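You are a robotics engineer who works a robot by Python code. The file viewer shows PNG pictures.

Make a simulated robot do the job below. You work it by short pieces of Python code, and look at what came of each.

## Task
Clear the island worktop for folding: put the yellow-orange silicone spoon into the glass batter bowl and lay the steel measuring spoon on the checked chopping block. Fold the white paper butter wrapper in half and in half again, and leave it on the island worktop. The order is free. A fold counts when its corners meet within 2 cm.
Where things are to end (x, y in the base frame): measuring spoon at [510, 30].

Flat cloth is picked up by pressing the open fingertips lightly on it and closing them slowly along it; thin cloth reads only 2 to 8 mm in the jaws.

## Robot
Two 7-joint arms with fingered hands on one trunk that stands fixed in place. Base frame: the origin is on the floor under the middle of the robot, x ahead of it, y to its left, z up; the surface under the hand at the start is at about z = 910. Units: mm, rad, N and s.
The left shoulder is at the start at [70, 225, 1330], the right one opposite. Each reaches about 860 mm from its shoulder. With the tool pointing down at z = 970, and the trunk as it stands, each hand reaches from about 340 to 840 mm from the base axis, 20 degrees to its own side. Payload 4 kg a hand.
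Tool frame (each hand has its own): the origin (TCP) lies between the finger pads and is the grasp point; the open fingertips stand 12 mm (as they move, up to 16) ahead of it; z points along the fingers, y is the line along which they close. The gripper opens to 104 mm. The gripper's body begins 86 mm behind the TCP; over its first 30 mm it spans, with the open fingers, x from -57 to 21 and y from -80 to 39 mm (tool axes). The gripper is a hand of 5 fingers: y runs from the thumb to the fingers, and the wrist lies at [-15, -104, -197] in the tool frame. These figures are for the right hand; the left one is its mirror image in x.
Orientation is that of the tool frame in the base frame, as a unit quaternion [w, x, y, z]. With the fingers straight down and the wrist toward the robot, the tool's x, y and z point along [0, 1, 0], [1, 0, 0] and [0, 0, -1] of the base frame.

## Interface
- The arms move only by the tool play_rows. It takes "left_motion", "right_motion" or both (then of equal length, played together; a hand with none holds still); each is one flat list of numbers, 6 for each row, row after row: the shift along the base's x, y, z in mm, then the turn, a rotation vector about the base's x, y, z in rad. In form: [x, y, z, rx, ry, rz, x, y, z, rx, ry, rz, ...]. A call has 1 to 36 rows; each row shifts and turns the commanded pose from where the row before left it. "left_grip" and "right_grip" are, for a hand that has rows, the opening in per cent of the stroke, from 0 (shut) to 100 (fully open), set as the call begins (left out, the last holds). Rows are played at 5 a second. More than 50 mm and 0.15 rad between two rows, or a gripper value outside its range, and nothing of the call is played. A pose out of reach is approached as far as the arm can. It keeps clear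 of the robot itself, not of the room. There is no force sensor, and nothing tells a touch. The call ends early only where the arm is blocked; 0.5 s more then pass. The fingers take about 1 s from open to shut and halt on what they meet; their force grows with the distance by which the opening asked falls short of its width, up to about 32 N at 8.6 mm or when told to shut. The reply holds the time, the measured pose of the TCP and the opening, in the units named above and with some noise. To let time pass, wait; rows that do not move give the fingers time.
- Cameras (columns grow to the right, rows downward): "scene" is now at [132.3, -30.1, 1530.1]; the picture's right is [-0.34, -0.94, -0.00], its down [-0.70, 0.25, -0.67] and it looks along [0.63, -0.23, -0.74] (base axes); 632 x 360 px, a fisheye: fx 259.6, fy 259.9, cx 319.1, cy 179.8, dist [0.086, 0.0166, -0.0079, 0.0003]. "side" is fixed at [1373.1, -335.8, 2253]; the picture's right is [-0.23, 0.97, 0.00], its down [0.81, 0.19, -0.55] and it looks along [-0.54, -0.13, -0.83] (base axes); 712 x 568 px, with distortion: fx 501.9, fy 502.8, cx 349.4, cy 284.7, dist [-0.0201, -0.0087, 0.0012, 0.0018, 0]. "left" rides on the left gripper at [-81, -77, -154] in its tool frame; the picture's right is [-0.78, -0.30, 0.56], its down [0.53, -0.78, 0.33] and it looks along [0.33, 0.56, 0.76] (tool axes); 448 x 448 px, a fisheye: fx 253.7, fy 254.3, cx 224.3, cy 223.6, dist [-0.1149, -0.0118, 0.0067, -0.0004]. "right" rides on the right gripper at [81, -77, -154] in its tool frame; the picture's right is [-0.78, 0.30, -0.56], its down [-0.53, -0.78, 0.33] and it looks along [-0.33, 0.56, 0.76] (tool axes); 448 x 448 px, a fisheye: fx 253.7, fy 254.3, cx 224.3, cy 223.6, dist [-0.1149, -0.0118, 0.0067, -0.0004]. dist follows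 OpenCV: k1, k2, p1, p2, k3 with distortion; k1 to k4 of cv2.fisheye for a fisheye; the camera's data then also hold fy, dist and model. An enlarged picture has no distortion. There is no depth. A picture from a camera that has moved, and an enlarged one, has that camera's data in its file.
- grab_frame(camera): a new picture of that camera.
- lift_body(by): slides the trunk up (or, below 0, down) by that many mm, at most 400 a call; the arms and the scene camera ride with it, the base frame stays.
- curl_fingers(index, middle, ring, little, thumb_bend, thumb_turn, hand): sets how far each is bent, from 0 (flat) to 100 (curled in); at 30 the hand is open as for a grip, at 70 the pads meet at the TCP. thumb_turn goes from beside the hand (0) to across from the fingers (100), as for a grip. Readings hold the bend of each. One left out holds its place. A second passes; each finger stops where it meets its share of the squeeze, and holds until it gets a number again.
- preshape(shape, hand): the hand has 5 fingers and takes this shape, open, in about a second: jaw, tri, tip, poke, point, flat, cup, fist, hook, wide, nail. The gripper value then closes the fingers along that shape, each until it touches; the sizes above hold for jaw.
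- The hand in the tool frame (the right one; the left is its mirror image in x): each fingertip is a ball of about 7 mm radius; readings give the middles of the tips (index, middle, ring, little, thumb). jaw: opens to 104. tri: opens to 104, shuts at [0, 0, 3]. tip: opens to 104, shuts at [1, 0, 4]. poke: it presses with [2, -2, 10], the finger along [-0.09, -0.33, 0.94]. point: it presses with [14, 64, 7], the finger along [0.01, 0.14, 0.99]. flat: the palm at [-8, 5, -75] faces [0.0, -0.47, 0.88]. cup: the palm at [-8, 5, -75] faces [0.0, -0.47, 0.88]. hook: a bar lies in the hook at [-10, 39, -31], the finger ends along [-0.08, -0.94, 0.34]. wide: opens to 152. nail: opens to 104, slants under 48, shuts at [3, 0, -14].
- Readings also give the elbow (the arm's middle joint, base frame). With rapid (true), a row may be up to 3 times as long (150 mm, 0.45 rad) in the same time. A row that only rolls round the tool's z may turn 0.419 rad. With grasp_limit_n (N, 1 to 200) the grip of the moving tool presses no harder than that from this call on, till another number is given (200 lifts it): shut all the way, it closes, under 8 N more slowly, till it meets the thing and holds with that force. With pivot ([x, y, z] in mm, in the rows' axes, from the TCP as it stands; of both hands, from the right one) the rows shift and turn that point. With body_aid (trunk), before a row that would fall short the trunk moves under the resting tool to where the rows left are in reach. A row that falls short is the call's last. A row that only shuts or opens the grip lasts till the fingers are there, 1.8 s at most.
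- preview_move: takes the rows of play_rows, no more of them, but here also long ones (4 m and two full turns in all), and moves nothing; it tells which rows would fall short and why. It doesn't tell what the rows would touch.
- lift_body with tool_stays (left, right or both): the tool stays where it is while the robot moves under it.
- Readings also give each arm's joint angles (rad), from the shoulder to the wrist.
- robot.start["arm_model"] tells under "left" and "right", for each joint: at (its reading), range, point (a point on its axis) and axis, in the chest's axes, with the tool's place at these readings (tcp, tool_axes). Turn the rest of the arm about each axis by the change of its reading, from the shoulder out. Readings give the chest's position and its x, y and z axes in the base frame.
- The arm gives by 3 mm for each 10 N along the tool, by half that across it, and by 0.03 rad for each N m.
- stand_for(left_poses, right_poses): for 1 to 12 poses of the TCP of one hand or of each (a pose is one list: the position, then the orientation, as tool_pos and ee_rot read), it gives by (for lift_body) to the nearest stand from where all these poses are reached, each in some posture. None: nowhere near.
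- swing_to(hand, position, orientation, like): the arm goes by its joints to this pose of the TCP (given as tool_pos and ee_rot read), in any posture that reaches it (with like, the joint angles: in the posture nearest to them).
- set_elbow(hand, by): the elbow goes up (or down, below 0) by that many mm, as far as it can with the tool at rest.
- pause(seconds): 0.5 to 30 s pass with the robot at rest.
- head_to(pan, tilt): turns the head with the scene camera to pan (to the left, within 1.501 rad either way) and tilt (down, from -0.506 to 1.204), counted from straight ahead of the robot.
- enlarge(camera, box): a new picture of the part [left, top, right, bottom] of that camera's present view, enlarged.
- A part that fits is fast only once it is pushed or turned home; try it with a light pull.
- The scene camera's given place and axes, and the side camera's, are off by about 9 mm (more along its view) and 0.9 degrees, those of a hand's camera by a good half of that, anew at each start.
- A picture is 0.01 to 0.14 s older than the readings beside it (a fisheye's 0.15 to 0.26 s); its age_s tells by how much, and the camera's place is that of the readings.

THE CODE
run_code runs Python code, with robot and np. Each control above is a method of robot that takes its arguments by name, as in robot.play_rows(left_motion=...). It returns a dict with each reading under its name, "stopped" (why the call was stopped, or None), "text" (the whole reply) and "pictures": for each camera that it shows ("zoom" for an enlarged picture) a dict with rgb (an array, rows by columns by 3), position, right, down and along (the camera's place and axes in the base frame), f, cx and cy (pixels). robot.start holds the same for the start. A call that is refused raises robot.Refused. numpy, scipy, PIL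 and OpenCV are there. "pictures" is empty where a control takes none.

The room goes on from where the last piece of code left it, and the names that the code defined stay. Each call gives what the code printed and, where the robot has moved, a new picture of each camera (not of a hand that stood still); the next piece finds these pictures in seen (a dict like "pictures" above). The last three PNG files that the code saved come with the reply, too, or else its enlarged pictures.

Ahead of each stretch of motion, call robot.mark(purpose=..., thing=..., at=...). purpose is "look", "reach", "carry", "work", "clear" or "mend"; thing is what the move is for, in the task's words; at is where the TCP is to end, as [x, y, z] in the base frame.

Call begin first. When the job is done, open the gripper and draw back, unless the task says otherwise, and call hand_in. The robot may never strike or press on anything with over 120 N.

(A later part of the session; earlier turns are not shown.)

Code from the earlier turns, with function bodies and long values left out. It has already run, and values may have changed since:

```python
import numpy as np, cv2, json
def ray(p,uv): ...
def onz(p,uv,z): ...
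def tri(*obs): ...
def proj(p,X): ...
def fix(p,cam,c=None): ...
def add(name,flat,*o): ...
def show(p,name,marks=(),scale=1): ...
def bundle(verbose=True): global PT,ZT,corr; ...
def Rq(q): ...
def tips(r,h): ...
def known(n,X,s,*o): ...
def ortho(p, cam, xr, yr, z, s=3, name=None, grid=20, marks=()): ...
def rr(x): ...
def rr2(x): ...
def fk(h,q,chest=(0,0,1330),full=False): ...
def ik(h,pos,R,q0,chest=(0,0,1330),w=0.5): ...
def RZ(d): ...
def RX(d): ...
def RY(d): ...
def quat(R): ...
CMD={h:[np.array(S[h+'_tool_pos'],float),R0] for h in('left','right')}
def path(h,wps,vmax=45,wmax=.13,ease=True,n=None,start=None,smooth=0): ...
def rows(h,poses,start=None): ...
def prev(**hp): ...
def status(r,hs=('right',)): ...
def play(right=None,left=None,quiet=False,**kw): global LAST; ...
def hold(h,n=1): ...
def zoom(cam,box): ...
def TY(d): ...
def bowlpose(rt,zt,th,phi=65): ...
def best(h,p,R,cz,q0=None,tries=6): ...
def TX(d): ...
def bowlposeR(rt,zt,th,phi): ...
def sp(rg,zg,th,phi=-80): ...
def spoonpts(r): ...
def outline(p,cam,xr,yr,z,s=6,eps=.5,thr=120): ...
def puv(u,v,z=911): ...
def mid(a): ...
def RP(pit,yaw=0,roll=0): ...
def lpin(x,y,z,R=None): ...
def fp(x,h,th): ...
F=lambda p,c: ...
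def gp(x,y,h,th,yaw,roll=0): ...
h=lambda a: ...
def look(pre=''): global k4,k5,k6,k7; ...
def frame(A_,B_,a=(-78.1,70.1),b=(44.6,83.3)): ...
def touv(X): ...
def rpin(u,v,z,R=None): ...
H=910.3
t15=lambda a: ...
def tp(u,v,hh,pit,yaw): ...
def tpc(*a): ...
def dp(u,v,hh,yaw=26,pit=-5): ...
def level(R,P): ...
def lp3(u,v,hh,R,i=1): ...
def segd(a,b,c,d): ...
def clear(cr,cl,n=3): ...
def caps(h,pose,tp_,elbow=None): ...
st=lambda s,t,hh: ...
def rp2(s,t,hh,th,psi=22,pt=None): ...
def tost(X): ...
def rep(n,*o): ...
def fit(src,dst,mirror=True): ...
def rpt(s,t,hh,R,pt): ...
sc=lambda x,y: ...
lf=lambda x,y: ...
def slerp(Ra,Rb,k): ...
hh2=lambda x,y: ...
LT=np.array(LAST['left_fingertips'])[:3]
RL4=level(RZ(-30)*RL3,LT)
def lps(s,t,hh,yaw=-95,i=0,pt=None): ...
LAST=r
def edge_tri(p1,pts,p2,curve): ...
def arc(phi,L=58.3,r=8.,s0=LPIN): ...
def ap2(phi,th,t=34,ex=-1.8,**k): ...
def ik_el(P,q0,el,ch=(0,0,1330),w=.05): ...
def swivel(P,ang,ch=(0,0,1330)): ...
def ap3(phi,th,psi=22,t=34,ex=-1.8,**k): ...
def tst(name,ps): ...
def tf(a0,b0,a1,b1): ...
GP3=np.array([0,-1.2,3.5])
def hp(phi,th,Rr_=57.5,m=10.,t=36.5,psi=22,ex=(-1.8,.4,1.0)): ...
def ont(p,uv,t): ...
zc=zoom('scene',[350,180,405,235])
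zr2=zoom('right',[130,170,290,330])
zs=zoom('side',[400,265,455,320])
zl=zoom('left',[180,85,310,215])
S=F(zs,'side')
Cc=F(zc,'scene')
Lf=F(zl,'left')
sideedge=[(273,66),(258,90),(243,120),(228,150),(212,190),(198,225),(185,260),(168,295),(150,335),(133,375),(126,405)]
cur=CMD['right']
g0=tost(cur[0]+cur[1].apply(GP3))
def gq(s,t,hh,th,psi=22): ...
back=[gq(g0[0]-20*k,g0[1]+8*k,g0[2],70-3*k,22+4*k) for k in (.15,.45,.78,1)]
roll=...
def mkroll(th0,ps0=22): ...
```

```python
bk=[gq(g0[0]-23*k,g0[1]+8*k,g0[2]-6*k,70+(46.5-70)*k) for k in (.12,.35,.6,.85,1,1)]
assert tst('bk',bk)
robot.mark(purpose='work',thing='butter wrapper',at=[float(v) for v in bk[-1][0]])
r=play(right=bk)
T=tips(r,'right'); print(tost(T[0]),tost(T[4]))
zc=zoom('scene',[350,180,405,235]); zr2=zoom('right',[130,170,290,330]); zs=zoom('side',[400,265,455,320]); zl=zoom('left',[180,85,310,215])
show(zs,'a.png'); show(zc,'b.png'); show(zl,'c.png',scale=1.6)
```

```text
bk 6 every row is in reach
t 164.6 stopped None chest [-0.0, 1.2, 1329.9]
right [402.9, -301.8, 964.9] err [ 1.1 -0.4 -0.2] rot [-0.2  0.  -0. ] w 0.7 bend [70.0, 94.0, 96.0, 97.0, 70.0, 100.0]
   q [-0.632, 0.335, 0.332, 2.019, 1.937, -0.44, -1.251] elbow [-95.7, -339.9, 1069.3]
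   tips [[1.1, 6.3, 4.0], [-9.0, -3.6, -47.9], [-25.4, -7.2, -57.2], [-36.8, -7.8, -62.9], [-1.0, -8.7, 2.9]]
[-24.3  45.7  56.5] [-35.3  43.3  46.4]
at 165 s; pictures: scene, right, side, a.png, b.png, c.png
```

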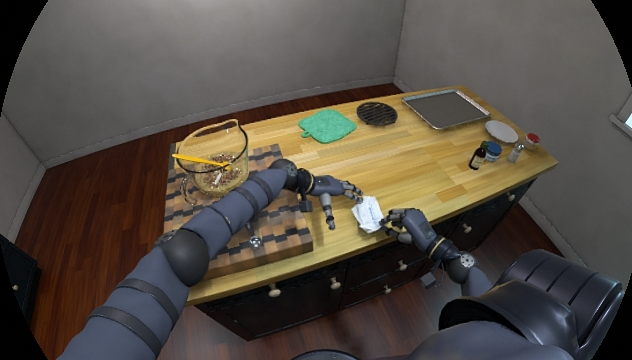

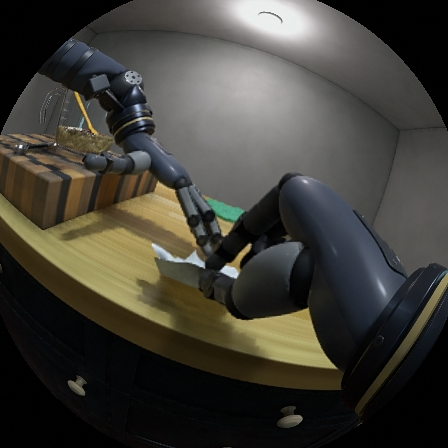

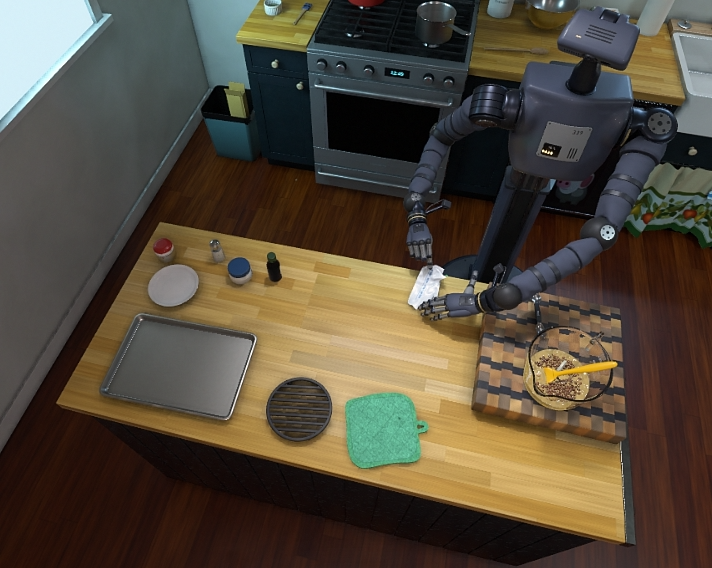

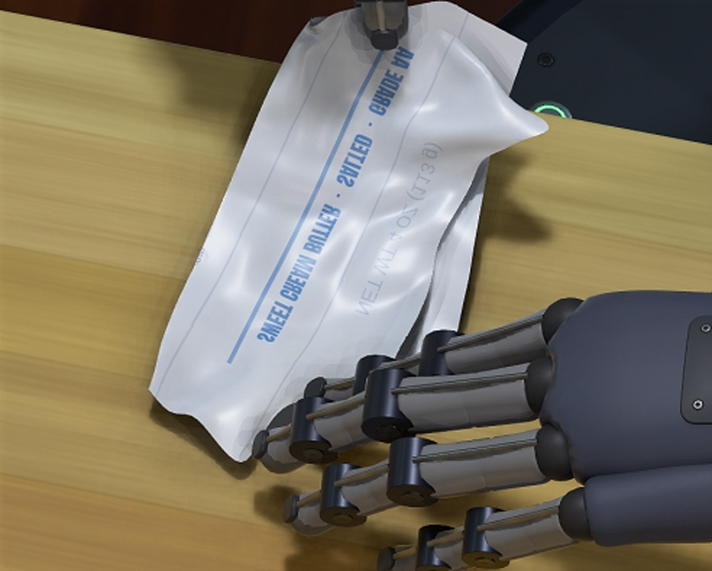

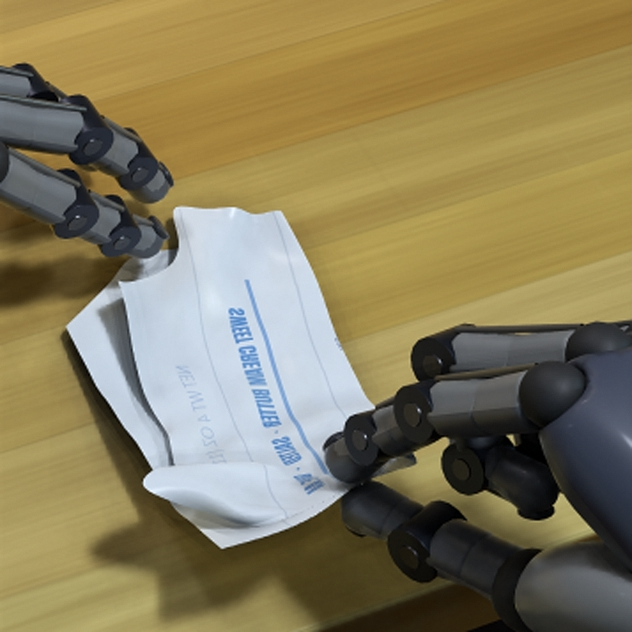

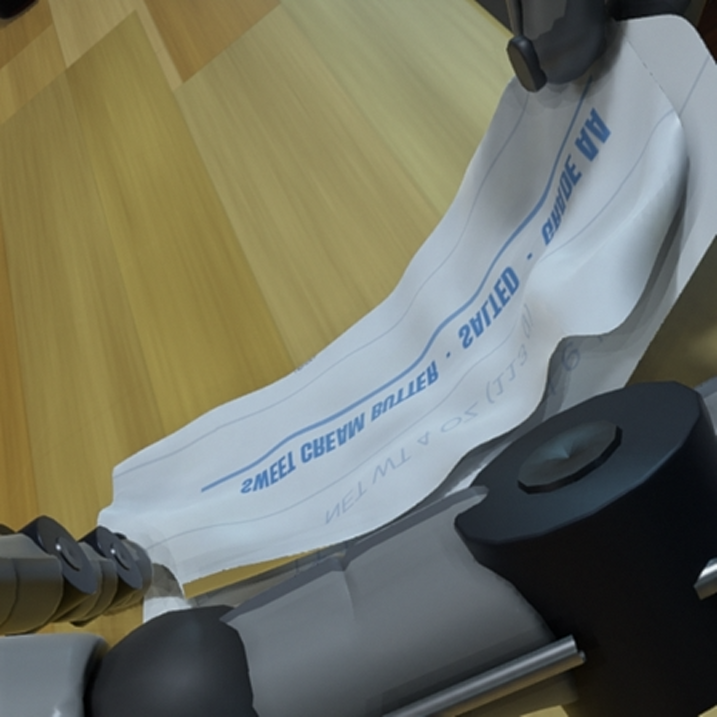

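```python
S=F(zs,'side'); Cc=F(zc,'scene'); Lf=F(zl,'left'); R2=F(zr2,'right')
print('B',[tost(onz(Cc,(66,328),H+k)) for k in (1,3,5)])
C=rep('C',(Cc,(118,281)),(Lf,lf(183,583)))
fR=rep('foldR',(S,(149,389)),(Cc,(281,211)),(Lf,lf(113,466)))
bR=rep('blueR',(S,(230,362)),(Cc,(247,280)),(Lf,lf(201,490)))
tR=rep('tipR',(S,(243,462)),(Cc,(174,207)))
print('low edge',[tost(onz(Cc,p,H+1.5)) for p in [(175,249),(160,251),(140,256),(128,262),(115,277),(90,303)]])
for yaw in (-88,):
    P=lps(88,49,4,yaw); print([tost(P[0]+P[1].apply(t)) for t in np.array(LAST['left_fingertips'])[:4]])
show(zr2,'a.png',scale=1.5)
```

```text
B [array([78.6, 79.9,  1. ]), array([77.4, 80.6,  3. ]), array([76.1, 81.4,  5. ])]
C [ 510.3 -280.2  933.4] sth [76.3 64.8 23.1] [0.5, 0.5]
foldR [ 526.  -348.7  921.3] sth [92.  -3.7 11. ] [0.1, 0.5, 0.5]
blueR [ 507.5 -326.8  916.3] sth [73.5 18.2  6. ] [0.4, 0.7, 0.6]
tipR [ 542.  -317.5  917.2] sth [108.   27.5   6.9] [0.2, 0.2]
low edge [array([95.3, 32.4,  1.5]), array([96.3, 37.5,  1.5]), array([96.7, 44.7,  1.5]), array([95.8, 49.5,  1.5]), array([91.6, 56.2,  1.5]), array([84.8, 68.5,  1.5])]
[array([87.6, 48.9,  3.5]), array([109.2,  37. ,   4.7]), array([127.1,  49. ,   3.4]), array([140.2,  77.5,   6.8])]
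at 165 s; pictures: a.png
```

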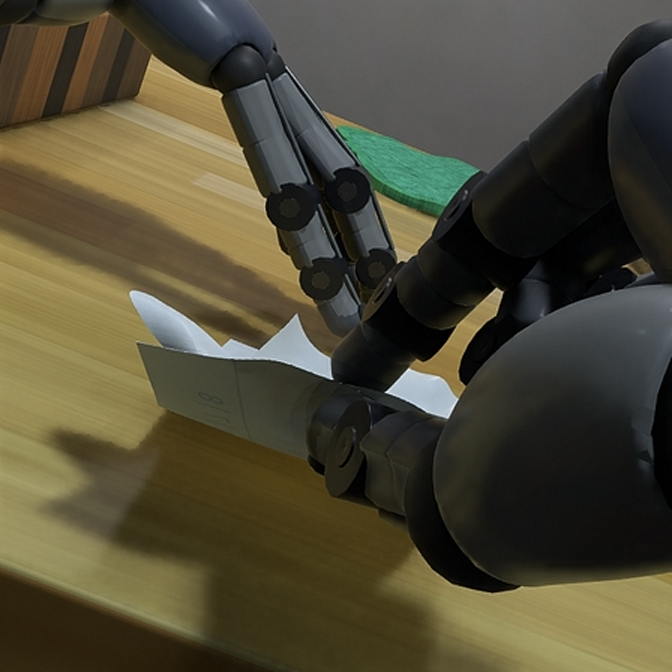

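```python
Pq=lps(91.5,45,3.6,-88)
pl_=[lps(91.3,47,14,-88),lps(91.5,45.3,7.5,-88),Pq,Pq]
t=robot.preview_move(left_motion=rows('left',pl_))['text']; print(t); assert t.startswith('every')
robot.mark(purpose='work',thing='butter wrapper',at=[float(v) for v in Pq[0]])
r=play(left=pl_); print([tost(t) for t in tips(r,'left')[:4]])
zc=zoom('scene',[350,180,405,235]); zs=zoom('side',[400,265,455,320]); zl=zoom('left',[180,85,310,215])
show(zs,'a.png'); show(zc,'b.png'); show(zl,'c.png',scale=1.6)
```

```text
every row is in reach
left fingertips at the last pose, as now bent (base frame): [[525.0, -300.0, 913.0], [546.0, -311.0, 914.0], [565.0, -300.0, 913.0], [578.0, -271.0, 916.0], [427.0, -170.0, 983.0]]
t 166.1 stopped None chest [-0.2, 1.0, 1329.9]
left [531.3, -222.1, 895.7] err [ 0.8 -0.4  1.1] rot [-0.7 -0.1 -0. ] w 161.5 bend [13.0, 10.0, 13.0, 33.0, 5.0, 3.0]
   q [1.028, -0.298, -1.356, 0.473, 1.772, -0.829, -1.117] elbow [335.5, 108.5, 1172.5]
   tips [[-8.8, 79.5, -8.3], [10.3, 92.7, -7.3], [30.2, 81.4, -10.0], [44.0, 54.2, -18.0], [-107.8, -43.0, -87.8]]
[array([92.3, 45.3,  5.8]), array([111.8,  32.7,   5.5]), array([131.3,  44.9,   5.2]), array([144.5,  73.4,   8.2])]
at 166 s; pictures: scene, left, side, a.png, b.png, c.png
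```

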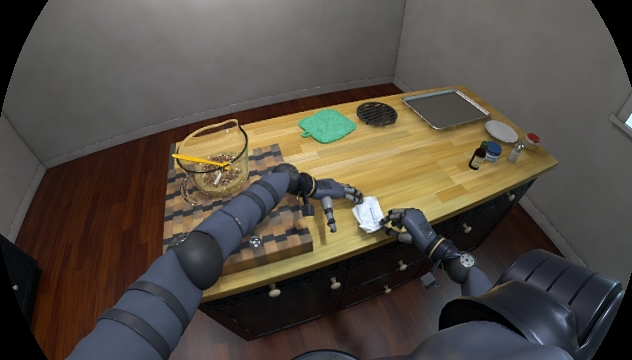

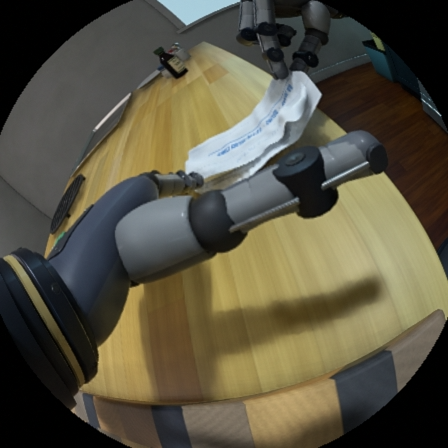

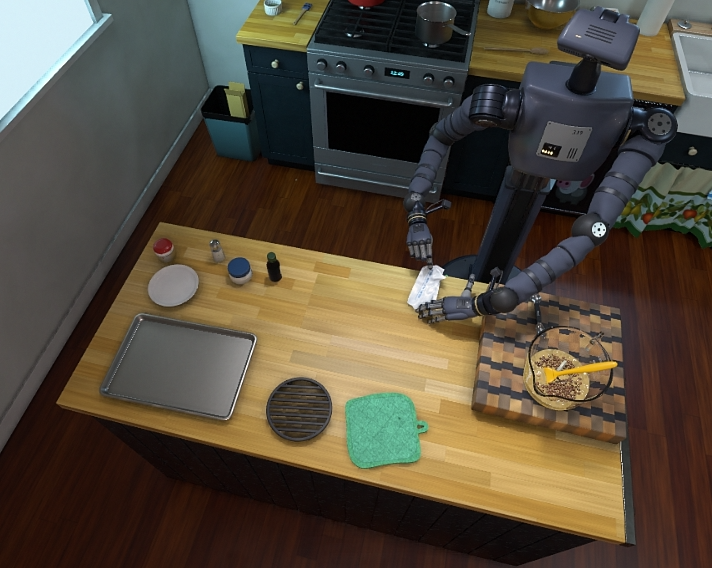

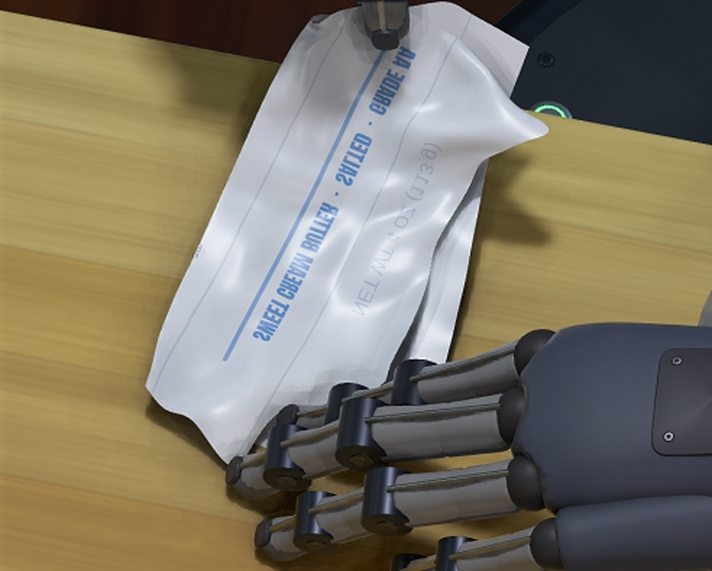

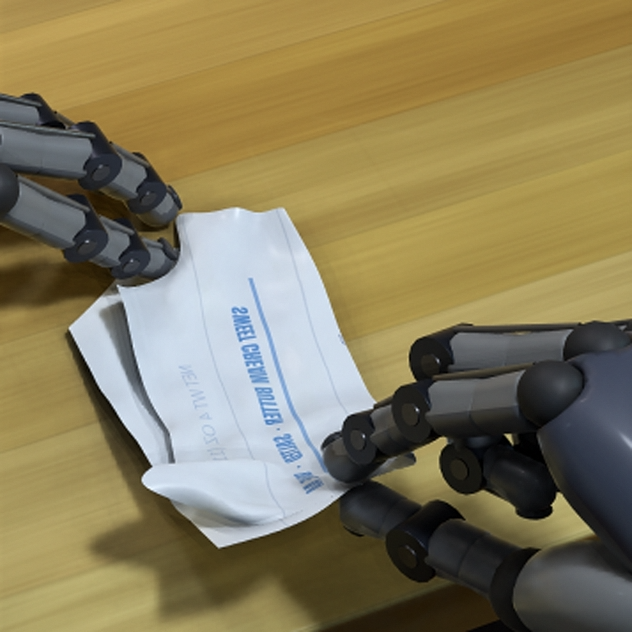

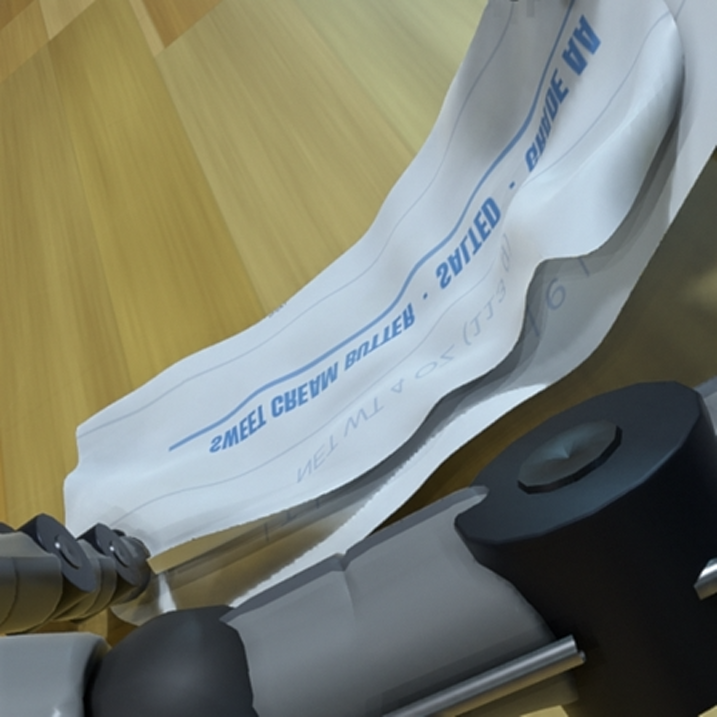

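```python
S=F(zs,'side'); Cc=F(zc,'scene'); Lf=F(zl,'left')
B=onz(Cc,(68,329),H+3); print('B',tost(B))
fR=rep('foldR',(S,(146,387)),(Cc,(286,208)),(Lf,lf(77,427)))
bR=rep('blueR',(S,(224,360)),(Cc,(251,278)),(Lf,lf(169,449)))
f2,a_=fit([(57.3,79.8),(80.4,-5.4),(60,14.9)],[tost(B)[:2],tost(fR)[:2],tost(bR)[:2]],mirror=False)
g2,_=fit([tost(B)[:2],tost(fR)[:2],tost(bR)[:2]],[(57.3,79.8),(80.4,-5.4),(60,14.9)],mirror=False)
print(a_,[f2(p) for p in [(57.3,79.8),(80.4,-5.4),(60,14.9)]],'pinch flat',g2((-29.8,44.5)),'pin',g2((92.3,45.3)))
def fq(s,t,hh,th,yaw=0,psi=22,ex=(-1.5,.5,.5)):
    x=f2((s,t)); R=RZ(yaw)*RY(th)*RZ(psi)*RP(90); return st(x[0]+ex[0],x[1]+ex[1],hh+ex[2])-R.apply(GP3),R
RA=[(-42,33.5,53.5,51),(-36,33.5,57,58),(-29,33.7,60.5,65),(-21.5,34,63.5,72),(-14,34.2,65.5,79),(-6,34.5,67,86),(2,34.8,67.5,93),(10,35,67,100),(17,35.3,65.5,106),(21,35.5,64.5,109),(21,35.5,64.5,109)]
RB=[(27,35.7,62,114),(34,36,57.5,120),(41,36.3,52,126),(47,36.6,45,132),(52,36.8,38,136),(55,37,32,139),(56.5,37,28,140)]
def mk(L,yaws): return [fq(*p,yaw=y) for p,y in zip(L,yaws)]
ra=mk(RA,np.linspace(0,-3,len(RA))); rb=mk(RB,[-3]*len(RB))
tst('A',ra); tst('A+B',ra+rb)
cl=caps('left',CMD['left'],LAST['left_fingertips'],LAST['left_elbow'])
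print([clear(caps('right',a,LAST['right_fingertips']),cl,1) for a in (ra+rb)[::2]+[rb[-1]]])
```

```text
B [76.6 80.2  3. ]
foldR [ 526.3 -349.9  922.2] sth [92.3 -4.9 11.9] [0.4, 1.1, 1.2]
blueR [ 507.8 -328.5  916.5] sth [73.8 16.5  6.2] [0.3, 1.0, 1.1]
-4.749701374012953 [array([76.5, 81.2]), array([92.4, -5.6]), array([73.8, 16.3])] pinch flat [-45.6  34.5] pin [76.  45.4]
A 11 every row is in reach
A+B 18 every row is in reach
[[(98, 'f0t', 'f0')], [(86, 'f0t', 'f0')], [(72, 'f0t', 'f0')], [(56, 'f0t', 'f0')], [(40, 'f0t', 'f0')], [(37, 'f0t', 'f0')], [(24, 'f0t', 'f0')], [(13, 'f0t', 'f0t')], [(2, 'f0', 'f1t')], [(-1, 'f0', 'f1t')]]
at 166 s; pictures: scene, side
```

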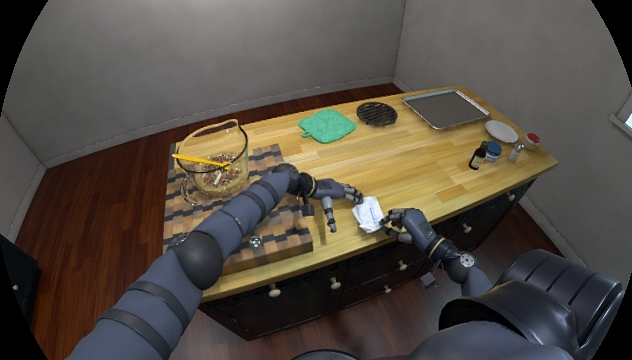

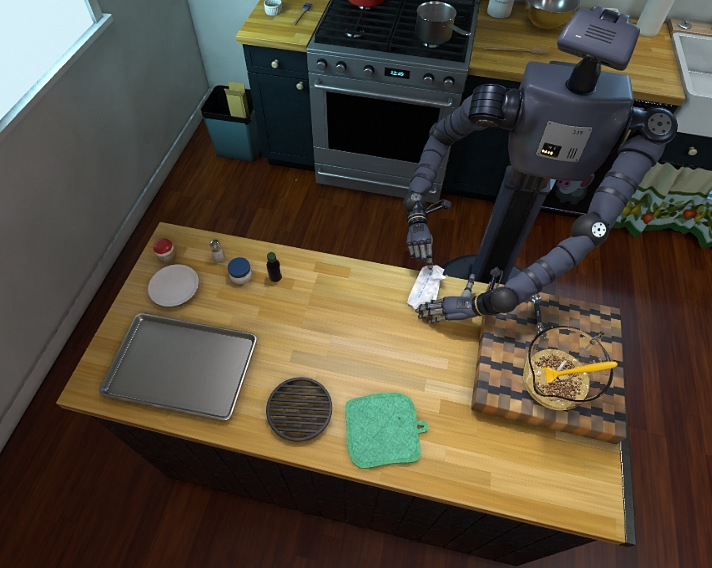

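```python
A=rep('A',(S,(529,46)),(Cc,(219,548)))
N=rep('notch',(S,(312,18)),(Cc,(414,462)))
T=tips(LAST,'right') if 'right_tool_pos' in LAST else None; G=(T[0]+T[4])/2; print('pinch',tost(G))
a,n,g=tost(A),tost(N),tost(G)
e=(a-n)/np.linalg.norm(a-n); d=g-n; print('AN',np.linalg.norm(a-n),'along',d@e,'perp',d-(d@e)*e)
a0,n0,g0_=np.array([-62.6,77.4,11.1]),np.array([-52.7,12.1,9.7]),np.array([-52.5,34,11.9])
e=(a0-n0)/np.linalg.norm(a0-n0); d=g0_-n0; print('AN',np.linalg.norm(a0-n0),'along',d@e,'perp',d-(d@e)*e)
zr2=zoom('right',[170,220,260,310]); show(zr2,'a.png',scale=1.6)
zs2=zoom('side',[412,255,442,282]); show(zs2,'b.png')
zl2=zoom('left',[245,40,335,130]); show(zl2,'c.png',scale=1.6)
```

```text
A [ 400.3 -256.3  956.5] sth [-33.7  88.7  46.2] [0.4, 0.4]
notch [ 405.9 -321.9  957.4] sth [-28.1  23.1  47.1] [0.0, 0.0]
pinch [-29.5  44.6  51.5]
AN 65.84474162755899 along 21.479012067503657 perp [0.4 0.1 4.7]
AN 66.06103238672554 along 21.66436018774031 perp [3.4 0.5 1.7]
at 166 s; pictures: a.png, b.png, c.png
```

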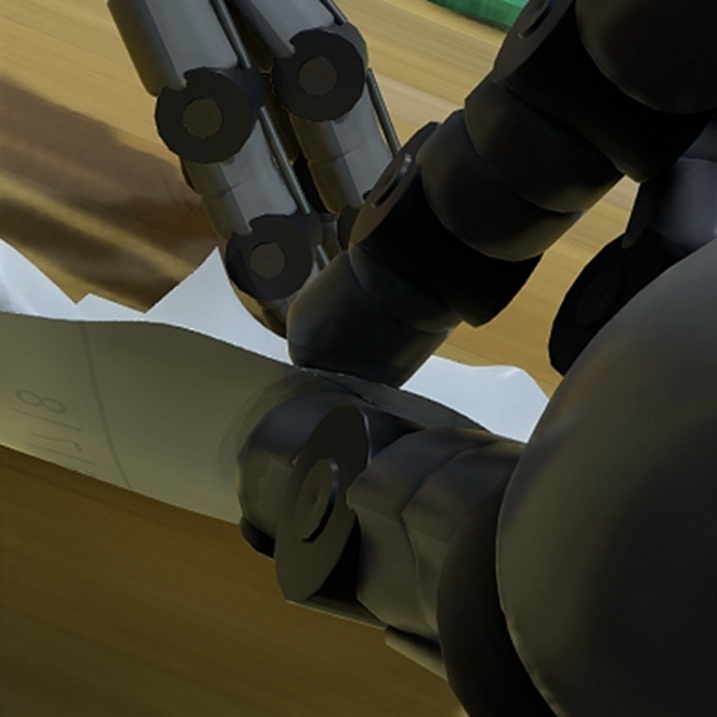

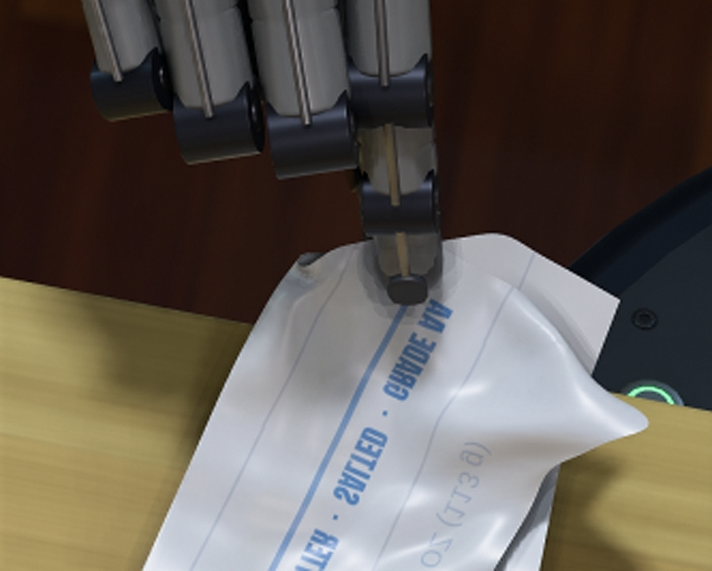

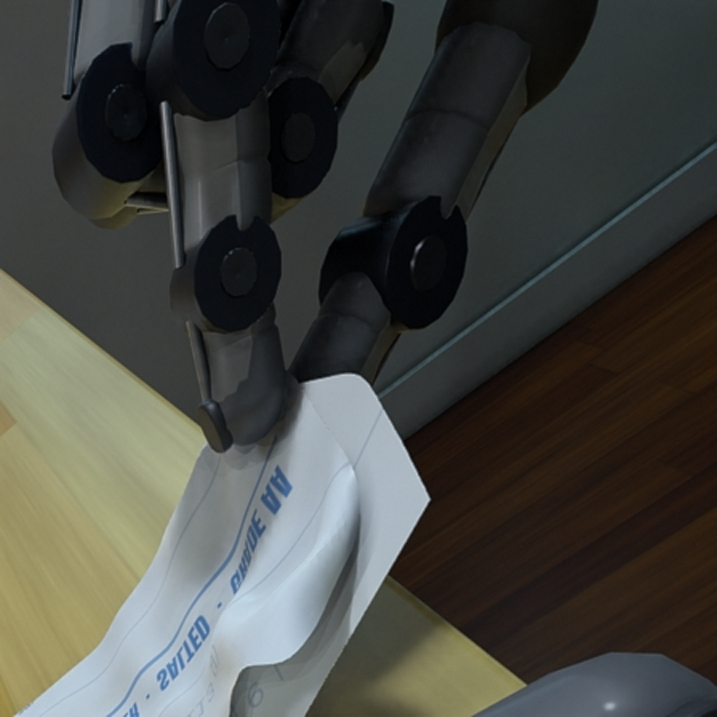

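```python
RA=[(-43,34.5,53.8,50),(-37,34.5,58.5,57),(-30,34.5,63,64),(-22.5,34.6,66.8,71),(-14.5,34.7,69.5,78),(-6,34.9,71.2,85),(2.5,35.1,71.8,92),(11,35.3,71.4,99),(18.5,35.5,70,105),(23,35.7,68.8,109),(23,35.7,68.8,109)]
RB=[(30,35.9,66,114),(37.5,36.1,61.5,120),(44.5,36.4,55.5,126),(50.5,36.7,49,131),(55.5,36.9,42,135),(59,37.1,35,138)]
ra=mk(RA,np.linspace(0,-3,len(RA))); rb=mk(RB,[-3]*len(RB))
ok=tst('A',ra); tst('A+B',ra+rb); assert ok
robot.mark(purpose='work',thing='butter wrapper',at=[float(v) for v in ra[-1][0]])
r=play(right=ra)
T=tips(r,'right'); print(tost(T[0]),tost(T[4]),g2(tost((T[0]+T[4])/2)[:2]))
zc=zoom('scene',[345,175,400,230]); zs=zoom('side',[400,265,455,320]); zl=zoom('left',[160,85,310,235]); zr2=zoom('right',[130,190,290,350])
show(zr2,'a.png',scale=1.5); show(zc,'b.png'); show(zl,'c.png',scale=1.6)
```

```text
A 11 every row is in reach
A+B 17 every row is in reach
t 168.9 stopped None chest [-0.0, 0.9, 1329.9]
right [474.8, -306.1, 981.9] err [ 1.5 -0.2 -0.4] rot [0.2 0.2 0.5] w 0.7 bend [70.0, 94.0, 96.0, 97.0, 70.0, 100.0]
   q [0.199, 0.735, -0.061, 1.822, 0.993, -1.499, 0.483] elbow [136.9, -446.1, 1091.5]
   tips [[1.1, 6.3, 4.0], [-9.0, -3.6, -47.9], [-25.4, -7.2, -57.2], [-36.8, -7.8, -62.9], [-1.0, -8.7, 2.9]]
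[45.8 41.2 66.4] [31.6 39.5 71.6] [23.  35.9]
at 169 s; pictures: scene, right, side, a.png, b.png, c.png
```

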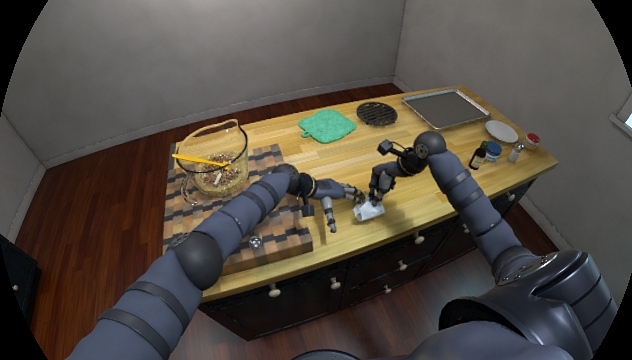

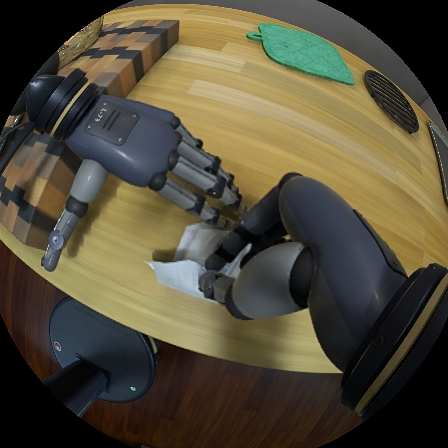

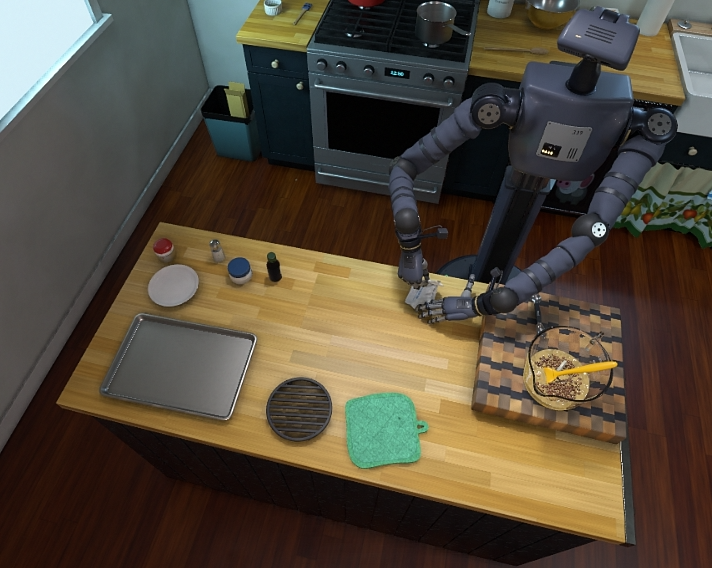

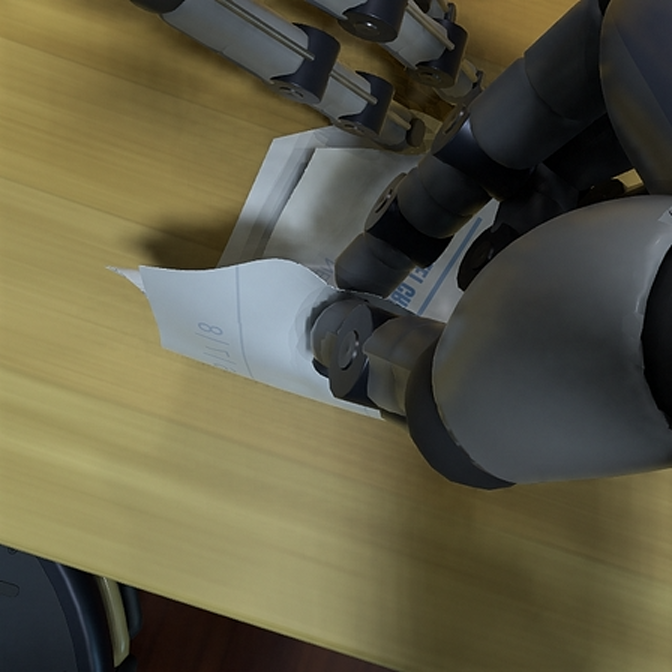

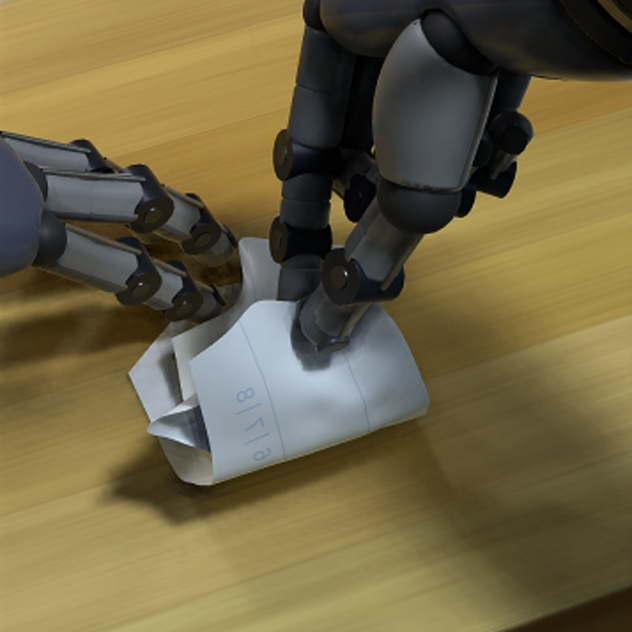

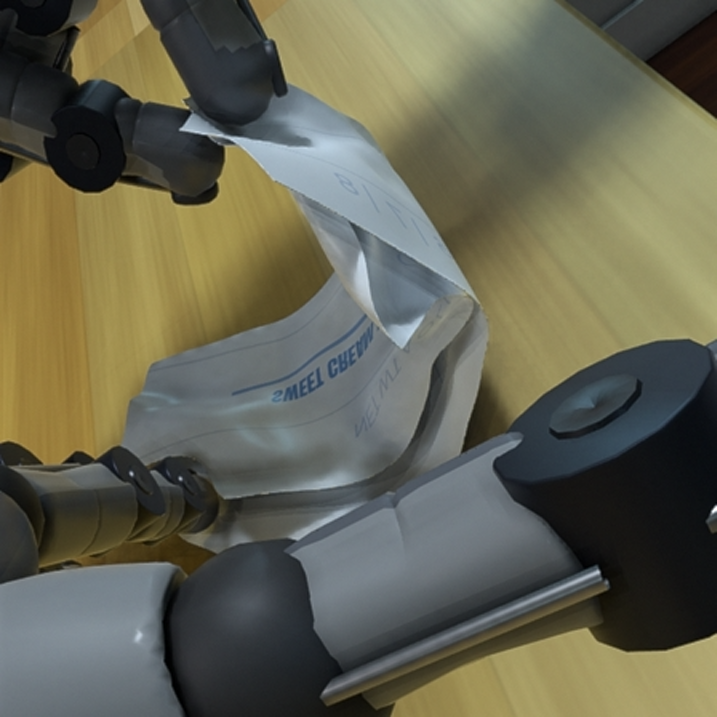

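```python
S=F(zs,'side'); Cc=F(zc,'scene'); Lf=F(zl,'left'); R2=F(zr2,'right')
zs2=zoom('side',[400,275,445,312]); show(zs2,'a.png')
B=rep('B',(Cc,(127,373)),(R2,t15((273,138))))
C=rep('C',(Cc,(174,339)),(R2,t15((316,148))))
A=rep('A',(Cc,(191,359)),(R2,t15((140,266))),(Lf,lf(274,181)))
rep('prot',(Cc,(147,431)),(R2,t15((106,267))),(Lf,lf(402,348)))
bR=rep('blueR',(R2,t15((480,218))),(Lf,lf(232,393)))
print('foldR',tost(onz(Lf,lf(151,365),H+9)))
```

```text
B [ 512.3 -269.3  911.7] sth [78.3 75.7  1.4] [0.3, 0.3]
C [ 510.3 -283.1  926.6] sth [76.3 61.9 16.3] [0.7, 0.7]
A [ 466.2 -260.7  981.3] sth [32.2 84.3 71. ] [1.4, 1.5, 1.4]
prot [ 463.6 -248.5  954.7] sth [29.6 96.5 44.4] [1.1, 1.0, 1.1]
blueR [ 510.5 -334.1  912.4] sth [76.5 10.9  2.1] [0.7, 0.7]
foldR [ 95.  -12.3   9. ]
at 169 s; pictures: a.png
```

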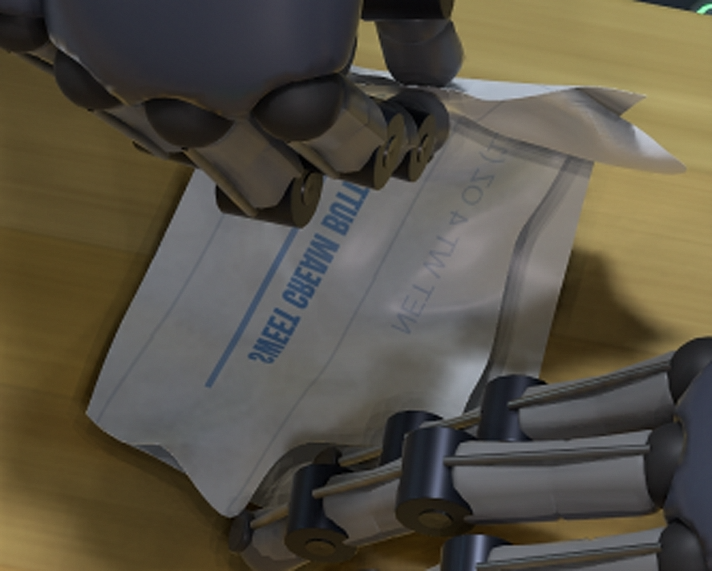

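```python
S2=F(zs2,'side')
fR=rep('foldR',(S2,(86,413)),(Lf,lf(151,365))); bR=rep('blueR',(S2,(207,385)),(Lf,lf(232,393)))
src=[(57.3,79.8),(80.4,-5.4),(60,14.9)]; dst=[tost(B)[:2],tost(fR)[:2],tost(bR)[:2]]
f2,a_=fit(src,dst,mirror=False); g2,_=fit(dst,src,mirror=False); print(a_)
fl3=lambda X: np.round([*g2(tost(X)[:2]),X[2]-H],1)
print('A',fl3(A),'C',fl3(C),'pinch',fl3((T[0]+T[4])/2),'pin',g2((92.3,45.3)))
def edge_fl(p1,pts,p2,curve):
    cv_=np.array(curve,float); cv_=np.concatenate([np.linspace(cv_[i],cv_[i+1],10) for i in range(len(cv_)-1)])
    for px in pts:
        o=[tri((p1,px),(p2,tuple(q))) for q in cv_]; i=int(np.argmin([e[1][0] for e in o])); print(px,fl3(o[i][0]),o[i][1])
print('base closed edge'); edge_fl(Lf,[lf(*p) for p in [(215,340),(250,329),(280,320),(305,303),(333,275)]],S2,[(86,413),(100,370),(120,320),(145,265),(170,215),(193,168),(205,145)])
print('top closed edge'); edge_fl(Lf,[lf(*p) for p in [(292,86),(325,103),(360,122),(375,140),(385,155)]],Cc,[(385,312),(397,328),(410,348),(421,372),(429,398),(429,412)])
def onflat_t(p,uv,t):
    o,d=ray(p,uv); a=g2(tost(o)[:2])[1]; b=g2(tost(o+100*d)[:2])[1]; return fl3(o+100*d*(t-a)/(b-a))
print('open edge',[onflat_t(Lf,lf(*p),80).tolist() for p in [(274,181),(350,222),(420,260),(465,290),(484,310),(488,345),(478,395),(462,450)]])
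```

```text
foldR [ 527.2 -356.4  921. ] sth [ 93.2 -11.4  10.7] [1.7, 1.7]
blueR [ 509.9 -333.7  913.7] sth [75.9 11.3  3.4] [1.4, 1.4]
-5.304900871644279
A [10.4 84.  71. ] C [56.4 65.7 16.3] pinch [20.9 40.8 69. ] pin [73.8 50.7]
base closed edge
(134.375, 212.5) [63.7 -6.9  4.7] [0.2, 0.2]
(156.25, 205.625) [54.5 -6.7  1.8] [0.0, 0.0]
(175.0, 200.0) [46.8 -6.7 -0.8] [0.1, 0.1]
(190.625, 189.375) [38.8 -5.9 -0.3] [0.3, 0.3]
(208.125, 171.875) [28.6 -4.1  3.1] [0.2, 0.2]
top closed edge
(182.5, 53.75) [11.7 10.1 51. ] [0.1, 0.1]
(203.125, 64.375) [ 8.   6.4 42.8] [0.1, 0.1]
(225.0, 76.25) [ 4.1  3.8 34.1] [0.2, 0.2]
(234.375, 87.5) [ 3.5  2.7 28.5] [0.0, 0.0]
(240.625, 96.875) [ 3.4  1.9 24.3] [0.4, 0.4]
open edge [[12.4, 80.0, 68.4], [6.4, 80.1, 56.7], [0.5, 80.0, 44.8], [-3.2, 80.0, 35.8], [-4.2, 80.0, 30.6], [-2.0, 80.0, 24.1], [3.6, 79.9, 15.6], [11.4, 79.9, 5.9]]
at 169 s; pictures: none, as the robot has not moved
```

```python
def lpt(s,t,hh,yaw,tilt):
    R=RY(-tilt)*RZ(yaw+95)*RL4; return st(s,t,hh)-R.apply(LT[0]),R
Pq=lpt(91.3,45,2.2,-88,2.5); print([tost(Pq[0]+Pq[1].apply(t)) for t in LT])
RB=[(22,40.3,70.5,109),(25,39.3,72.5,111),(31,38,74,114),(38,36.8,73.5,117),(45,36,71.5,121),(51.5,35.4,68,124),(56.5,35,63.5,127),(60,35,58.5,129),(61,35,56,130),(61,35,56,130)]
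rb=mk(RB,[-3]*len(RB))
cl=caps('left',Pq,LAST['left_fingertips'],LAST['left_elbow'])
print([clear(caps('right',a,LAST['right_fingertips']),cl,1) for a in rb[::3]])
t=robot.preview_move(left_motion=rows('left',[Pq]*len(rb)),right_motion=rows('right',rb))['text']; print(t); assert t.startswith('every')
robot.mark(purpose='work',thing='butter wrapper',at=[float(v) for v in rb[-1][0]])
r=play(right=rb,left=[Pq])
T=tips(r,'right'); print(fl3((T[0]+T[4])/2),[tost(t) for t in tips(r,'left')[:3]])
zc=zoom('scene',[345,175,400,230]); zs=zoom('side',[400,275,445,312]); zl=zoom('left',[130,85,280,235]); zr2=zoom('right',[130,190,290,350])
show(zr2,'a.png',scale=1.5); show(zc,'b.png'); show(zl,'c.png',scale=1.6)
```

```text
[array([91.3, 45. ,  2.2]), array([111.9,  34.1,   3.1]), array([130.5,  43.9,   3.9])]
[[(38, 'f0t', 'f0')], [(34, 'f0t', 'f0')], [(24, 'f0t', 'f0')], [(20, 'f0t', 'f0')]]
every row is in reach
left fingertips at the last pose, as now bent (base frame): [[525.0, -302.0, 914.0], [546.0, -315.0, 918.0], [565.0, -302.0, 916.0], [577.0, -271.0, 917.0], [423.0, -170.0, 977.0]]
right fingertips at the last pose, as now bent (base frame): [[518.0, -313.0, 962.0], [537.0, -343.0, 1002.0], [536.0, -361.0, 1006.0], [535.0, -375.0, 1008.0], [507.0, -314.0, 972.0]]
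t 171.4 stopped None chest [-0.1, 0.8, 1329.9]
right [513.0, -315.7, 968.3] err [-0.5 -0.6 -0.2] rot [0.2 0.  0.2] w 0.7 bend [70.0, 94.0, 96.0, 97.0, 70.0, 100.0]
   q [0.606, 0.632, -0.293, 1.306, 1.014, -1.758, 0.426] elbow [237.4, -417.0, 1118.5]
   tips [[1.1, 6.3, 4.0], [-9.0, -3.6, -47.9], [-25.4, -7.2, -57.2], [-36.8, -7.8, -62.9], [-1.0, -8.7, 2.9]]
left [531.2, -222.3, 894.6] err [ 0.1 -0.6  1.2] rot [-0.5 -0.  -0.2] w 162.7 bend [13.0, 8.0, 14.0, 33.0, 5.0, 3.0]
   q [1.021, -0.26, -1.384, 0.56, 1.73, -0.782, -1.073] elbow [339.8, 120.6, 1168.8]
   tips [[-8.4, 82.0, -10.6], [12.1, 96.0, -11.0], [34.2, 81.4, -9.9], [44.0, 54.2, -18.0], [-107.8, -43.0, -87.8]]
[59.  34.8 56.3] [array([91.6, 42.9,  6.9]), array([112.5,  29.7,   8.8]), array([134.1,  44.6,   5.1])]
at 172 s; pictures: scene, right, side, a.png, b.png, c.png
```

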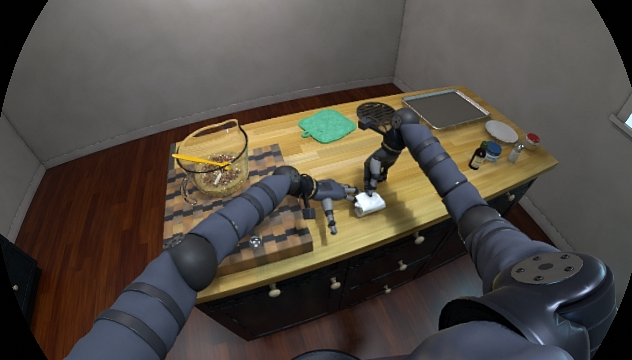

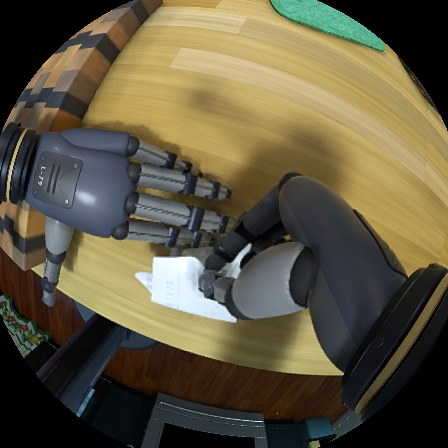

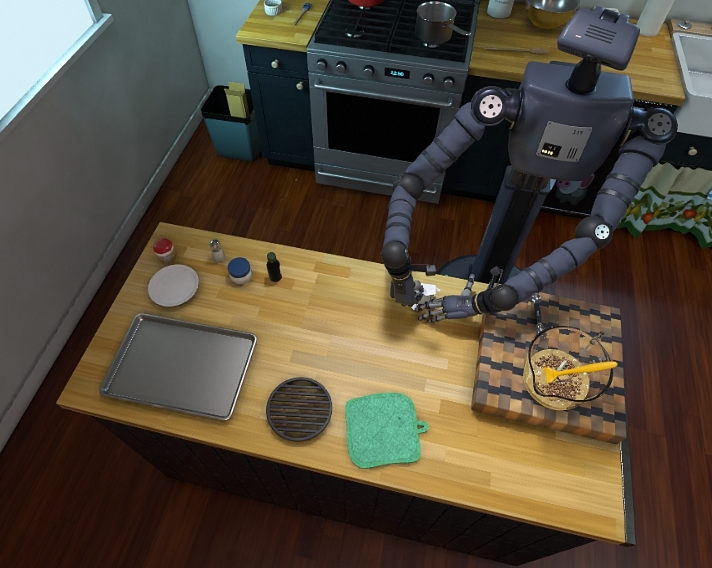

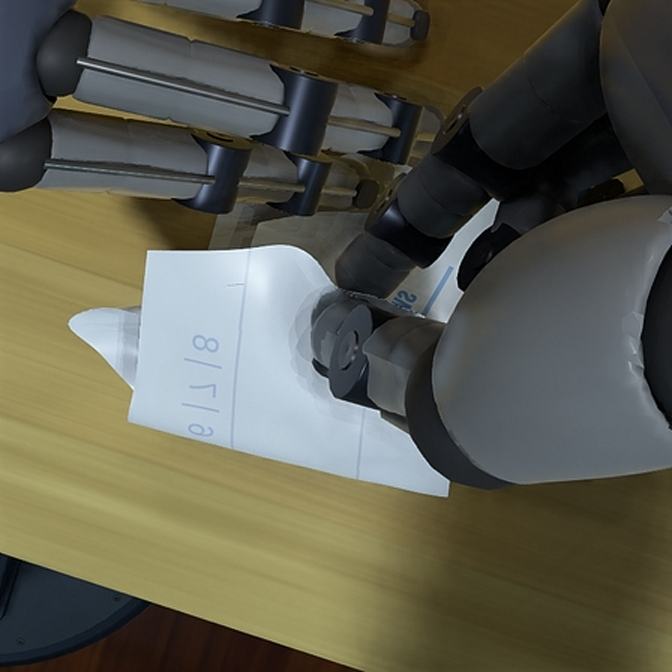

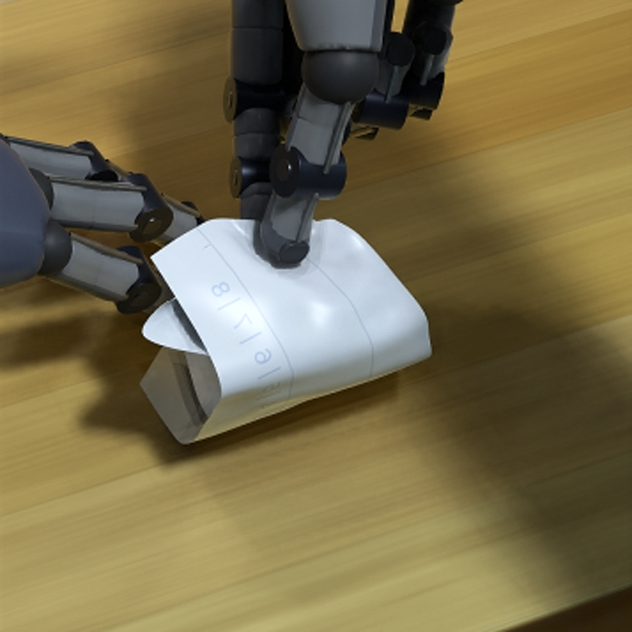

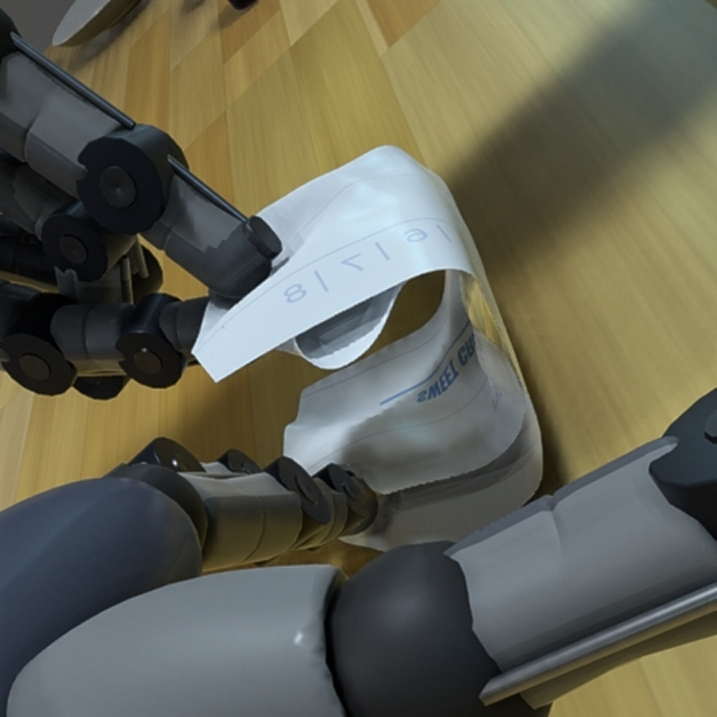

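```python
S=F(zs,'side'); Cc=F(zc,'scene'); Lf=F(zl,'left'); R2=F(zr2,'right')
B=onz(Cc,(140,384),H+1.5); print('B',tost(B))
bR=rep('blueR',(R2,t15((451,266))),(Lf,lf(380,403)))
fR=onz(Lf,lf(302,389),H+6); print('foldR',tost(fR))
A=rep('A',(Cc,(151,257)),(R2,t15((147,251))),(Lf,lf(216,382)))
dst=[tost(B)[:2],tost(fR)[:2],tost(bR)[:2]]
f2,a_=fit(src,dst,mirror=False); g2,_=fit(dst,src,mirror=False); print(a_,[f2(p) for p in src])
print('A',fl3(A),'pinch',fl3((T[0]+T[4])/2),'pin',g2((91.6,42.9)))
print('open edge'); edge_fl(Cc,[(170,283),(190,313),(205,345),(219,375),(221,393),(212,415),(200,435),(187,443),(175,438),(158,412)],Lf,np.array([(216,382),(300,335),(380,293),(425,272),(460,270),(480,285),(505,335),(530,400),(543,445),(540,485),(520,510),(480,530)])/1.6)
print('closed edge'); edge_fl(Cc,[(355,230),(385,265),(410,297),(427,320),(431,340),(431,355)],Lf,np.array([(255,212),(300,186),(345,165),(385,146),(410,155),(445,185),(462,220),(475,255)])/1.6)
show(zs,'a.png')
```

```text
B [72.5 73.4  1.5]
blueR [ 512.3 -336.3  914.1] sth [78.3  8.7  3.8] [0.4, 0.4]
foldR [100.3 -18.7   6. ]
A [ 510.2 -270.8  974.4] sth [76.2 74.2 64.1] [0.5, 0.4, 0.7]
1.380718433859945 [array([73.9, 70.9]), array([ 99. , -13.7]), array([78.2,  6.1])]
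A [59.7 83.  64.1] pinch [58.5 39.6 56.3] pin [74.3 51.3]
open edge
(170, 283) [50.1 81.1 61.2] [0.1, 0.1]
(190, 313) [40.  79.2 57.9] [0.4, 0.4]
(205, 345) [28.6 79.5 55.5] [0.1, 0.1]
(219, 375) [19.9 79.  51.4] [0.0, 0.0]
(221, 393) [16.9 79.2 46.4] [0.1, 0.1]
(212, 415) [19.3 79.1 31.6] [0.1, 0.1]
(200, 435) [24.7 77.9 12.5] [0.0, 0.0]
(187, 443) [29.9 78.8  2.9] [0.6, 0.6]
(175, 438) [24.6 87.2 16.1] [0.0, 0.0]
(158, 412) [ 15.8 101.1  49.2] [0.1, 0.1]
closed edge
(355, 230) [49.9 16.5 57.6] [0.0, 0.0]
(385, 265) [37.4 12.3 53. ] [0.1, 0.1]
(410, 297) [26.   9.2 48.6] [0.2, 0.2]
(427, 320) [20.1  5.5 42.6] [0.1, 0.1]
(431, 340) [17.8  3.7 34.4] [0.0, 0.0]
(431, 355) [17.   2.7 27.1] [0.1, 0.1]
at 172 s; pictures: a.png
```

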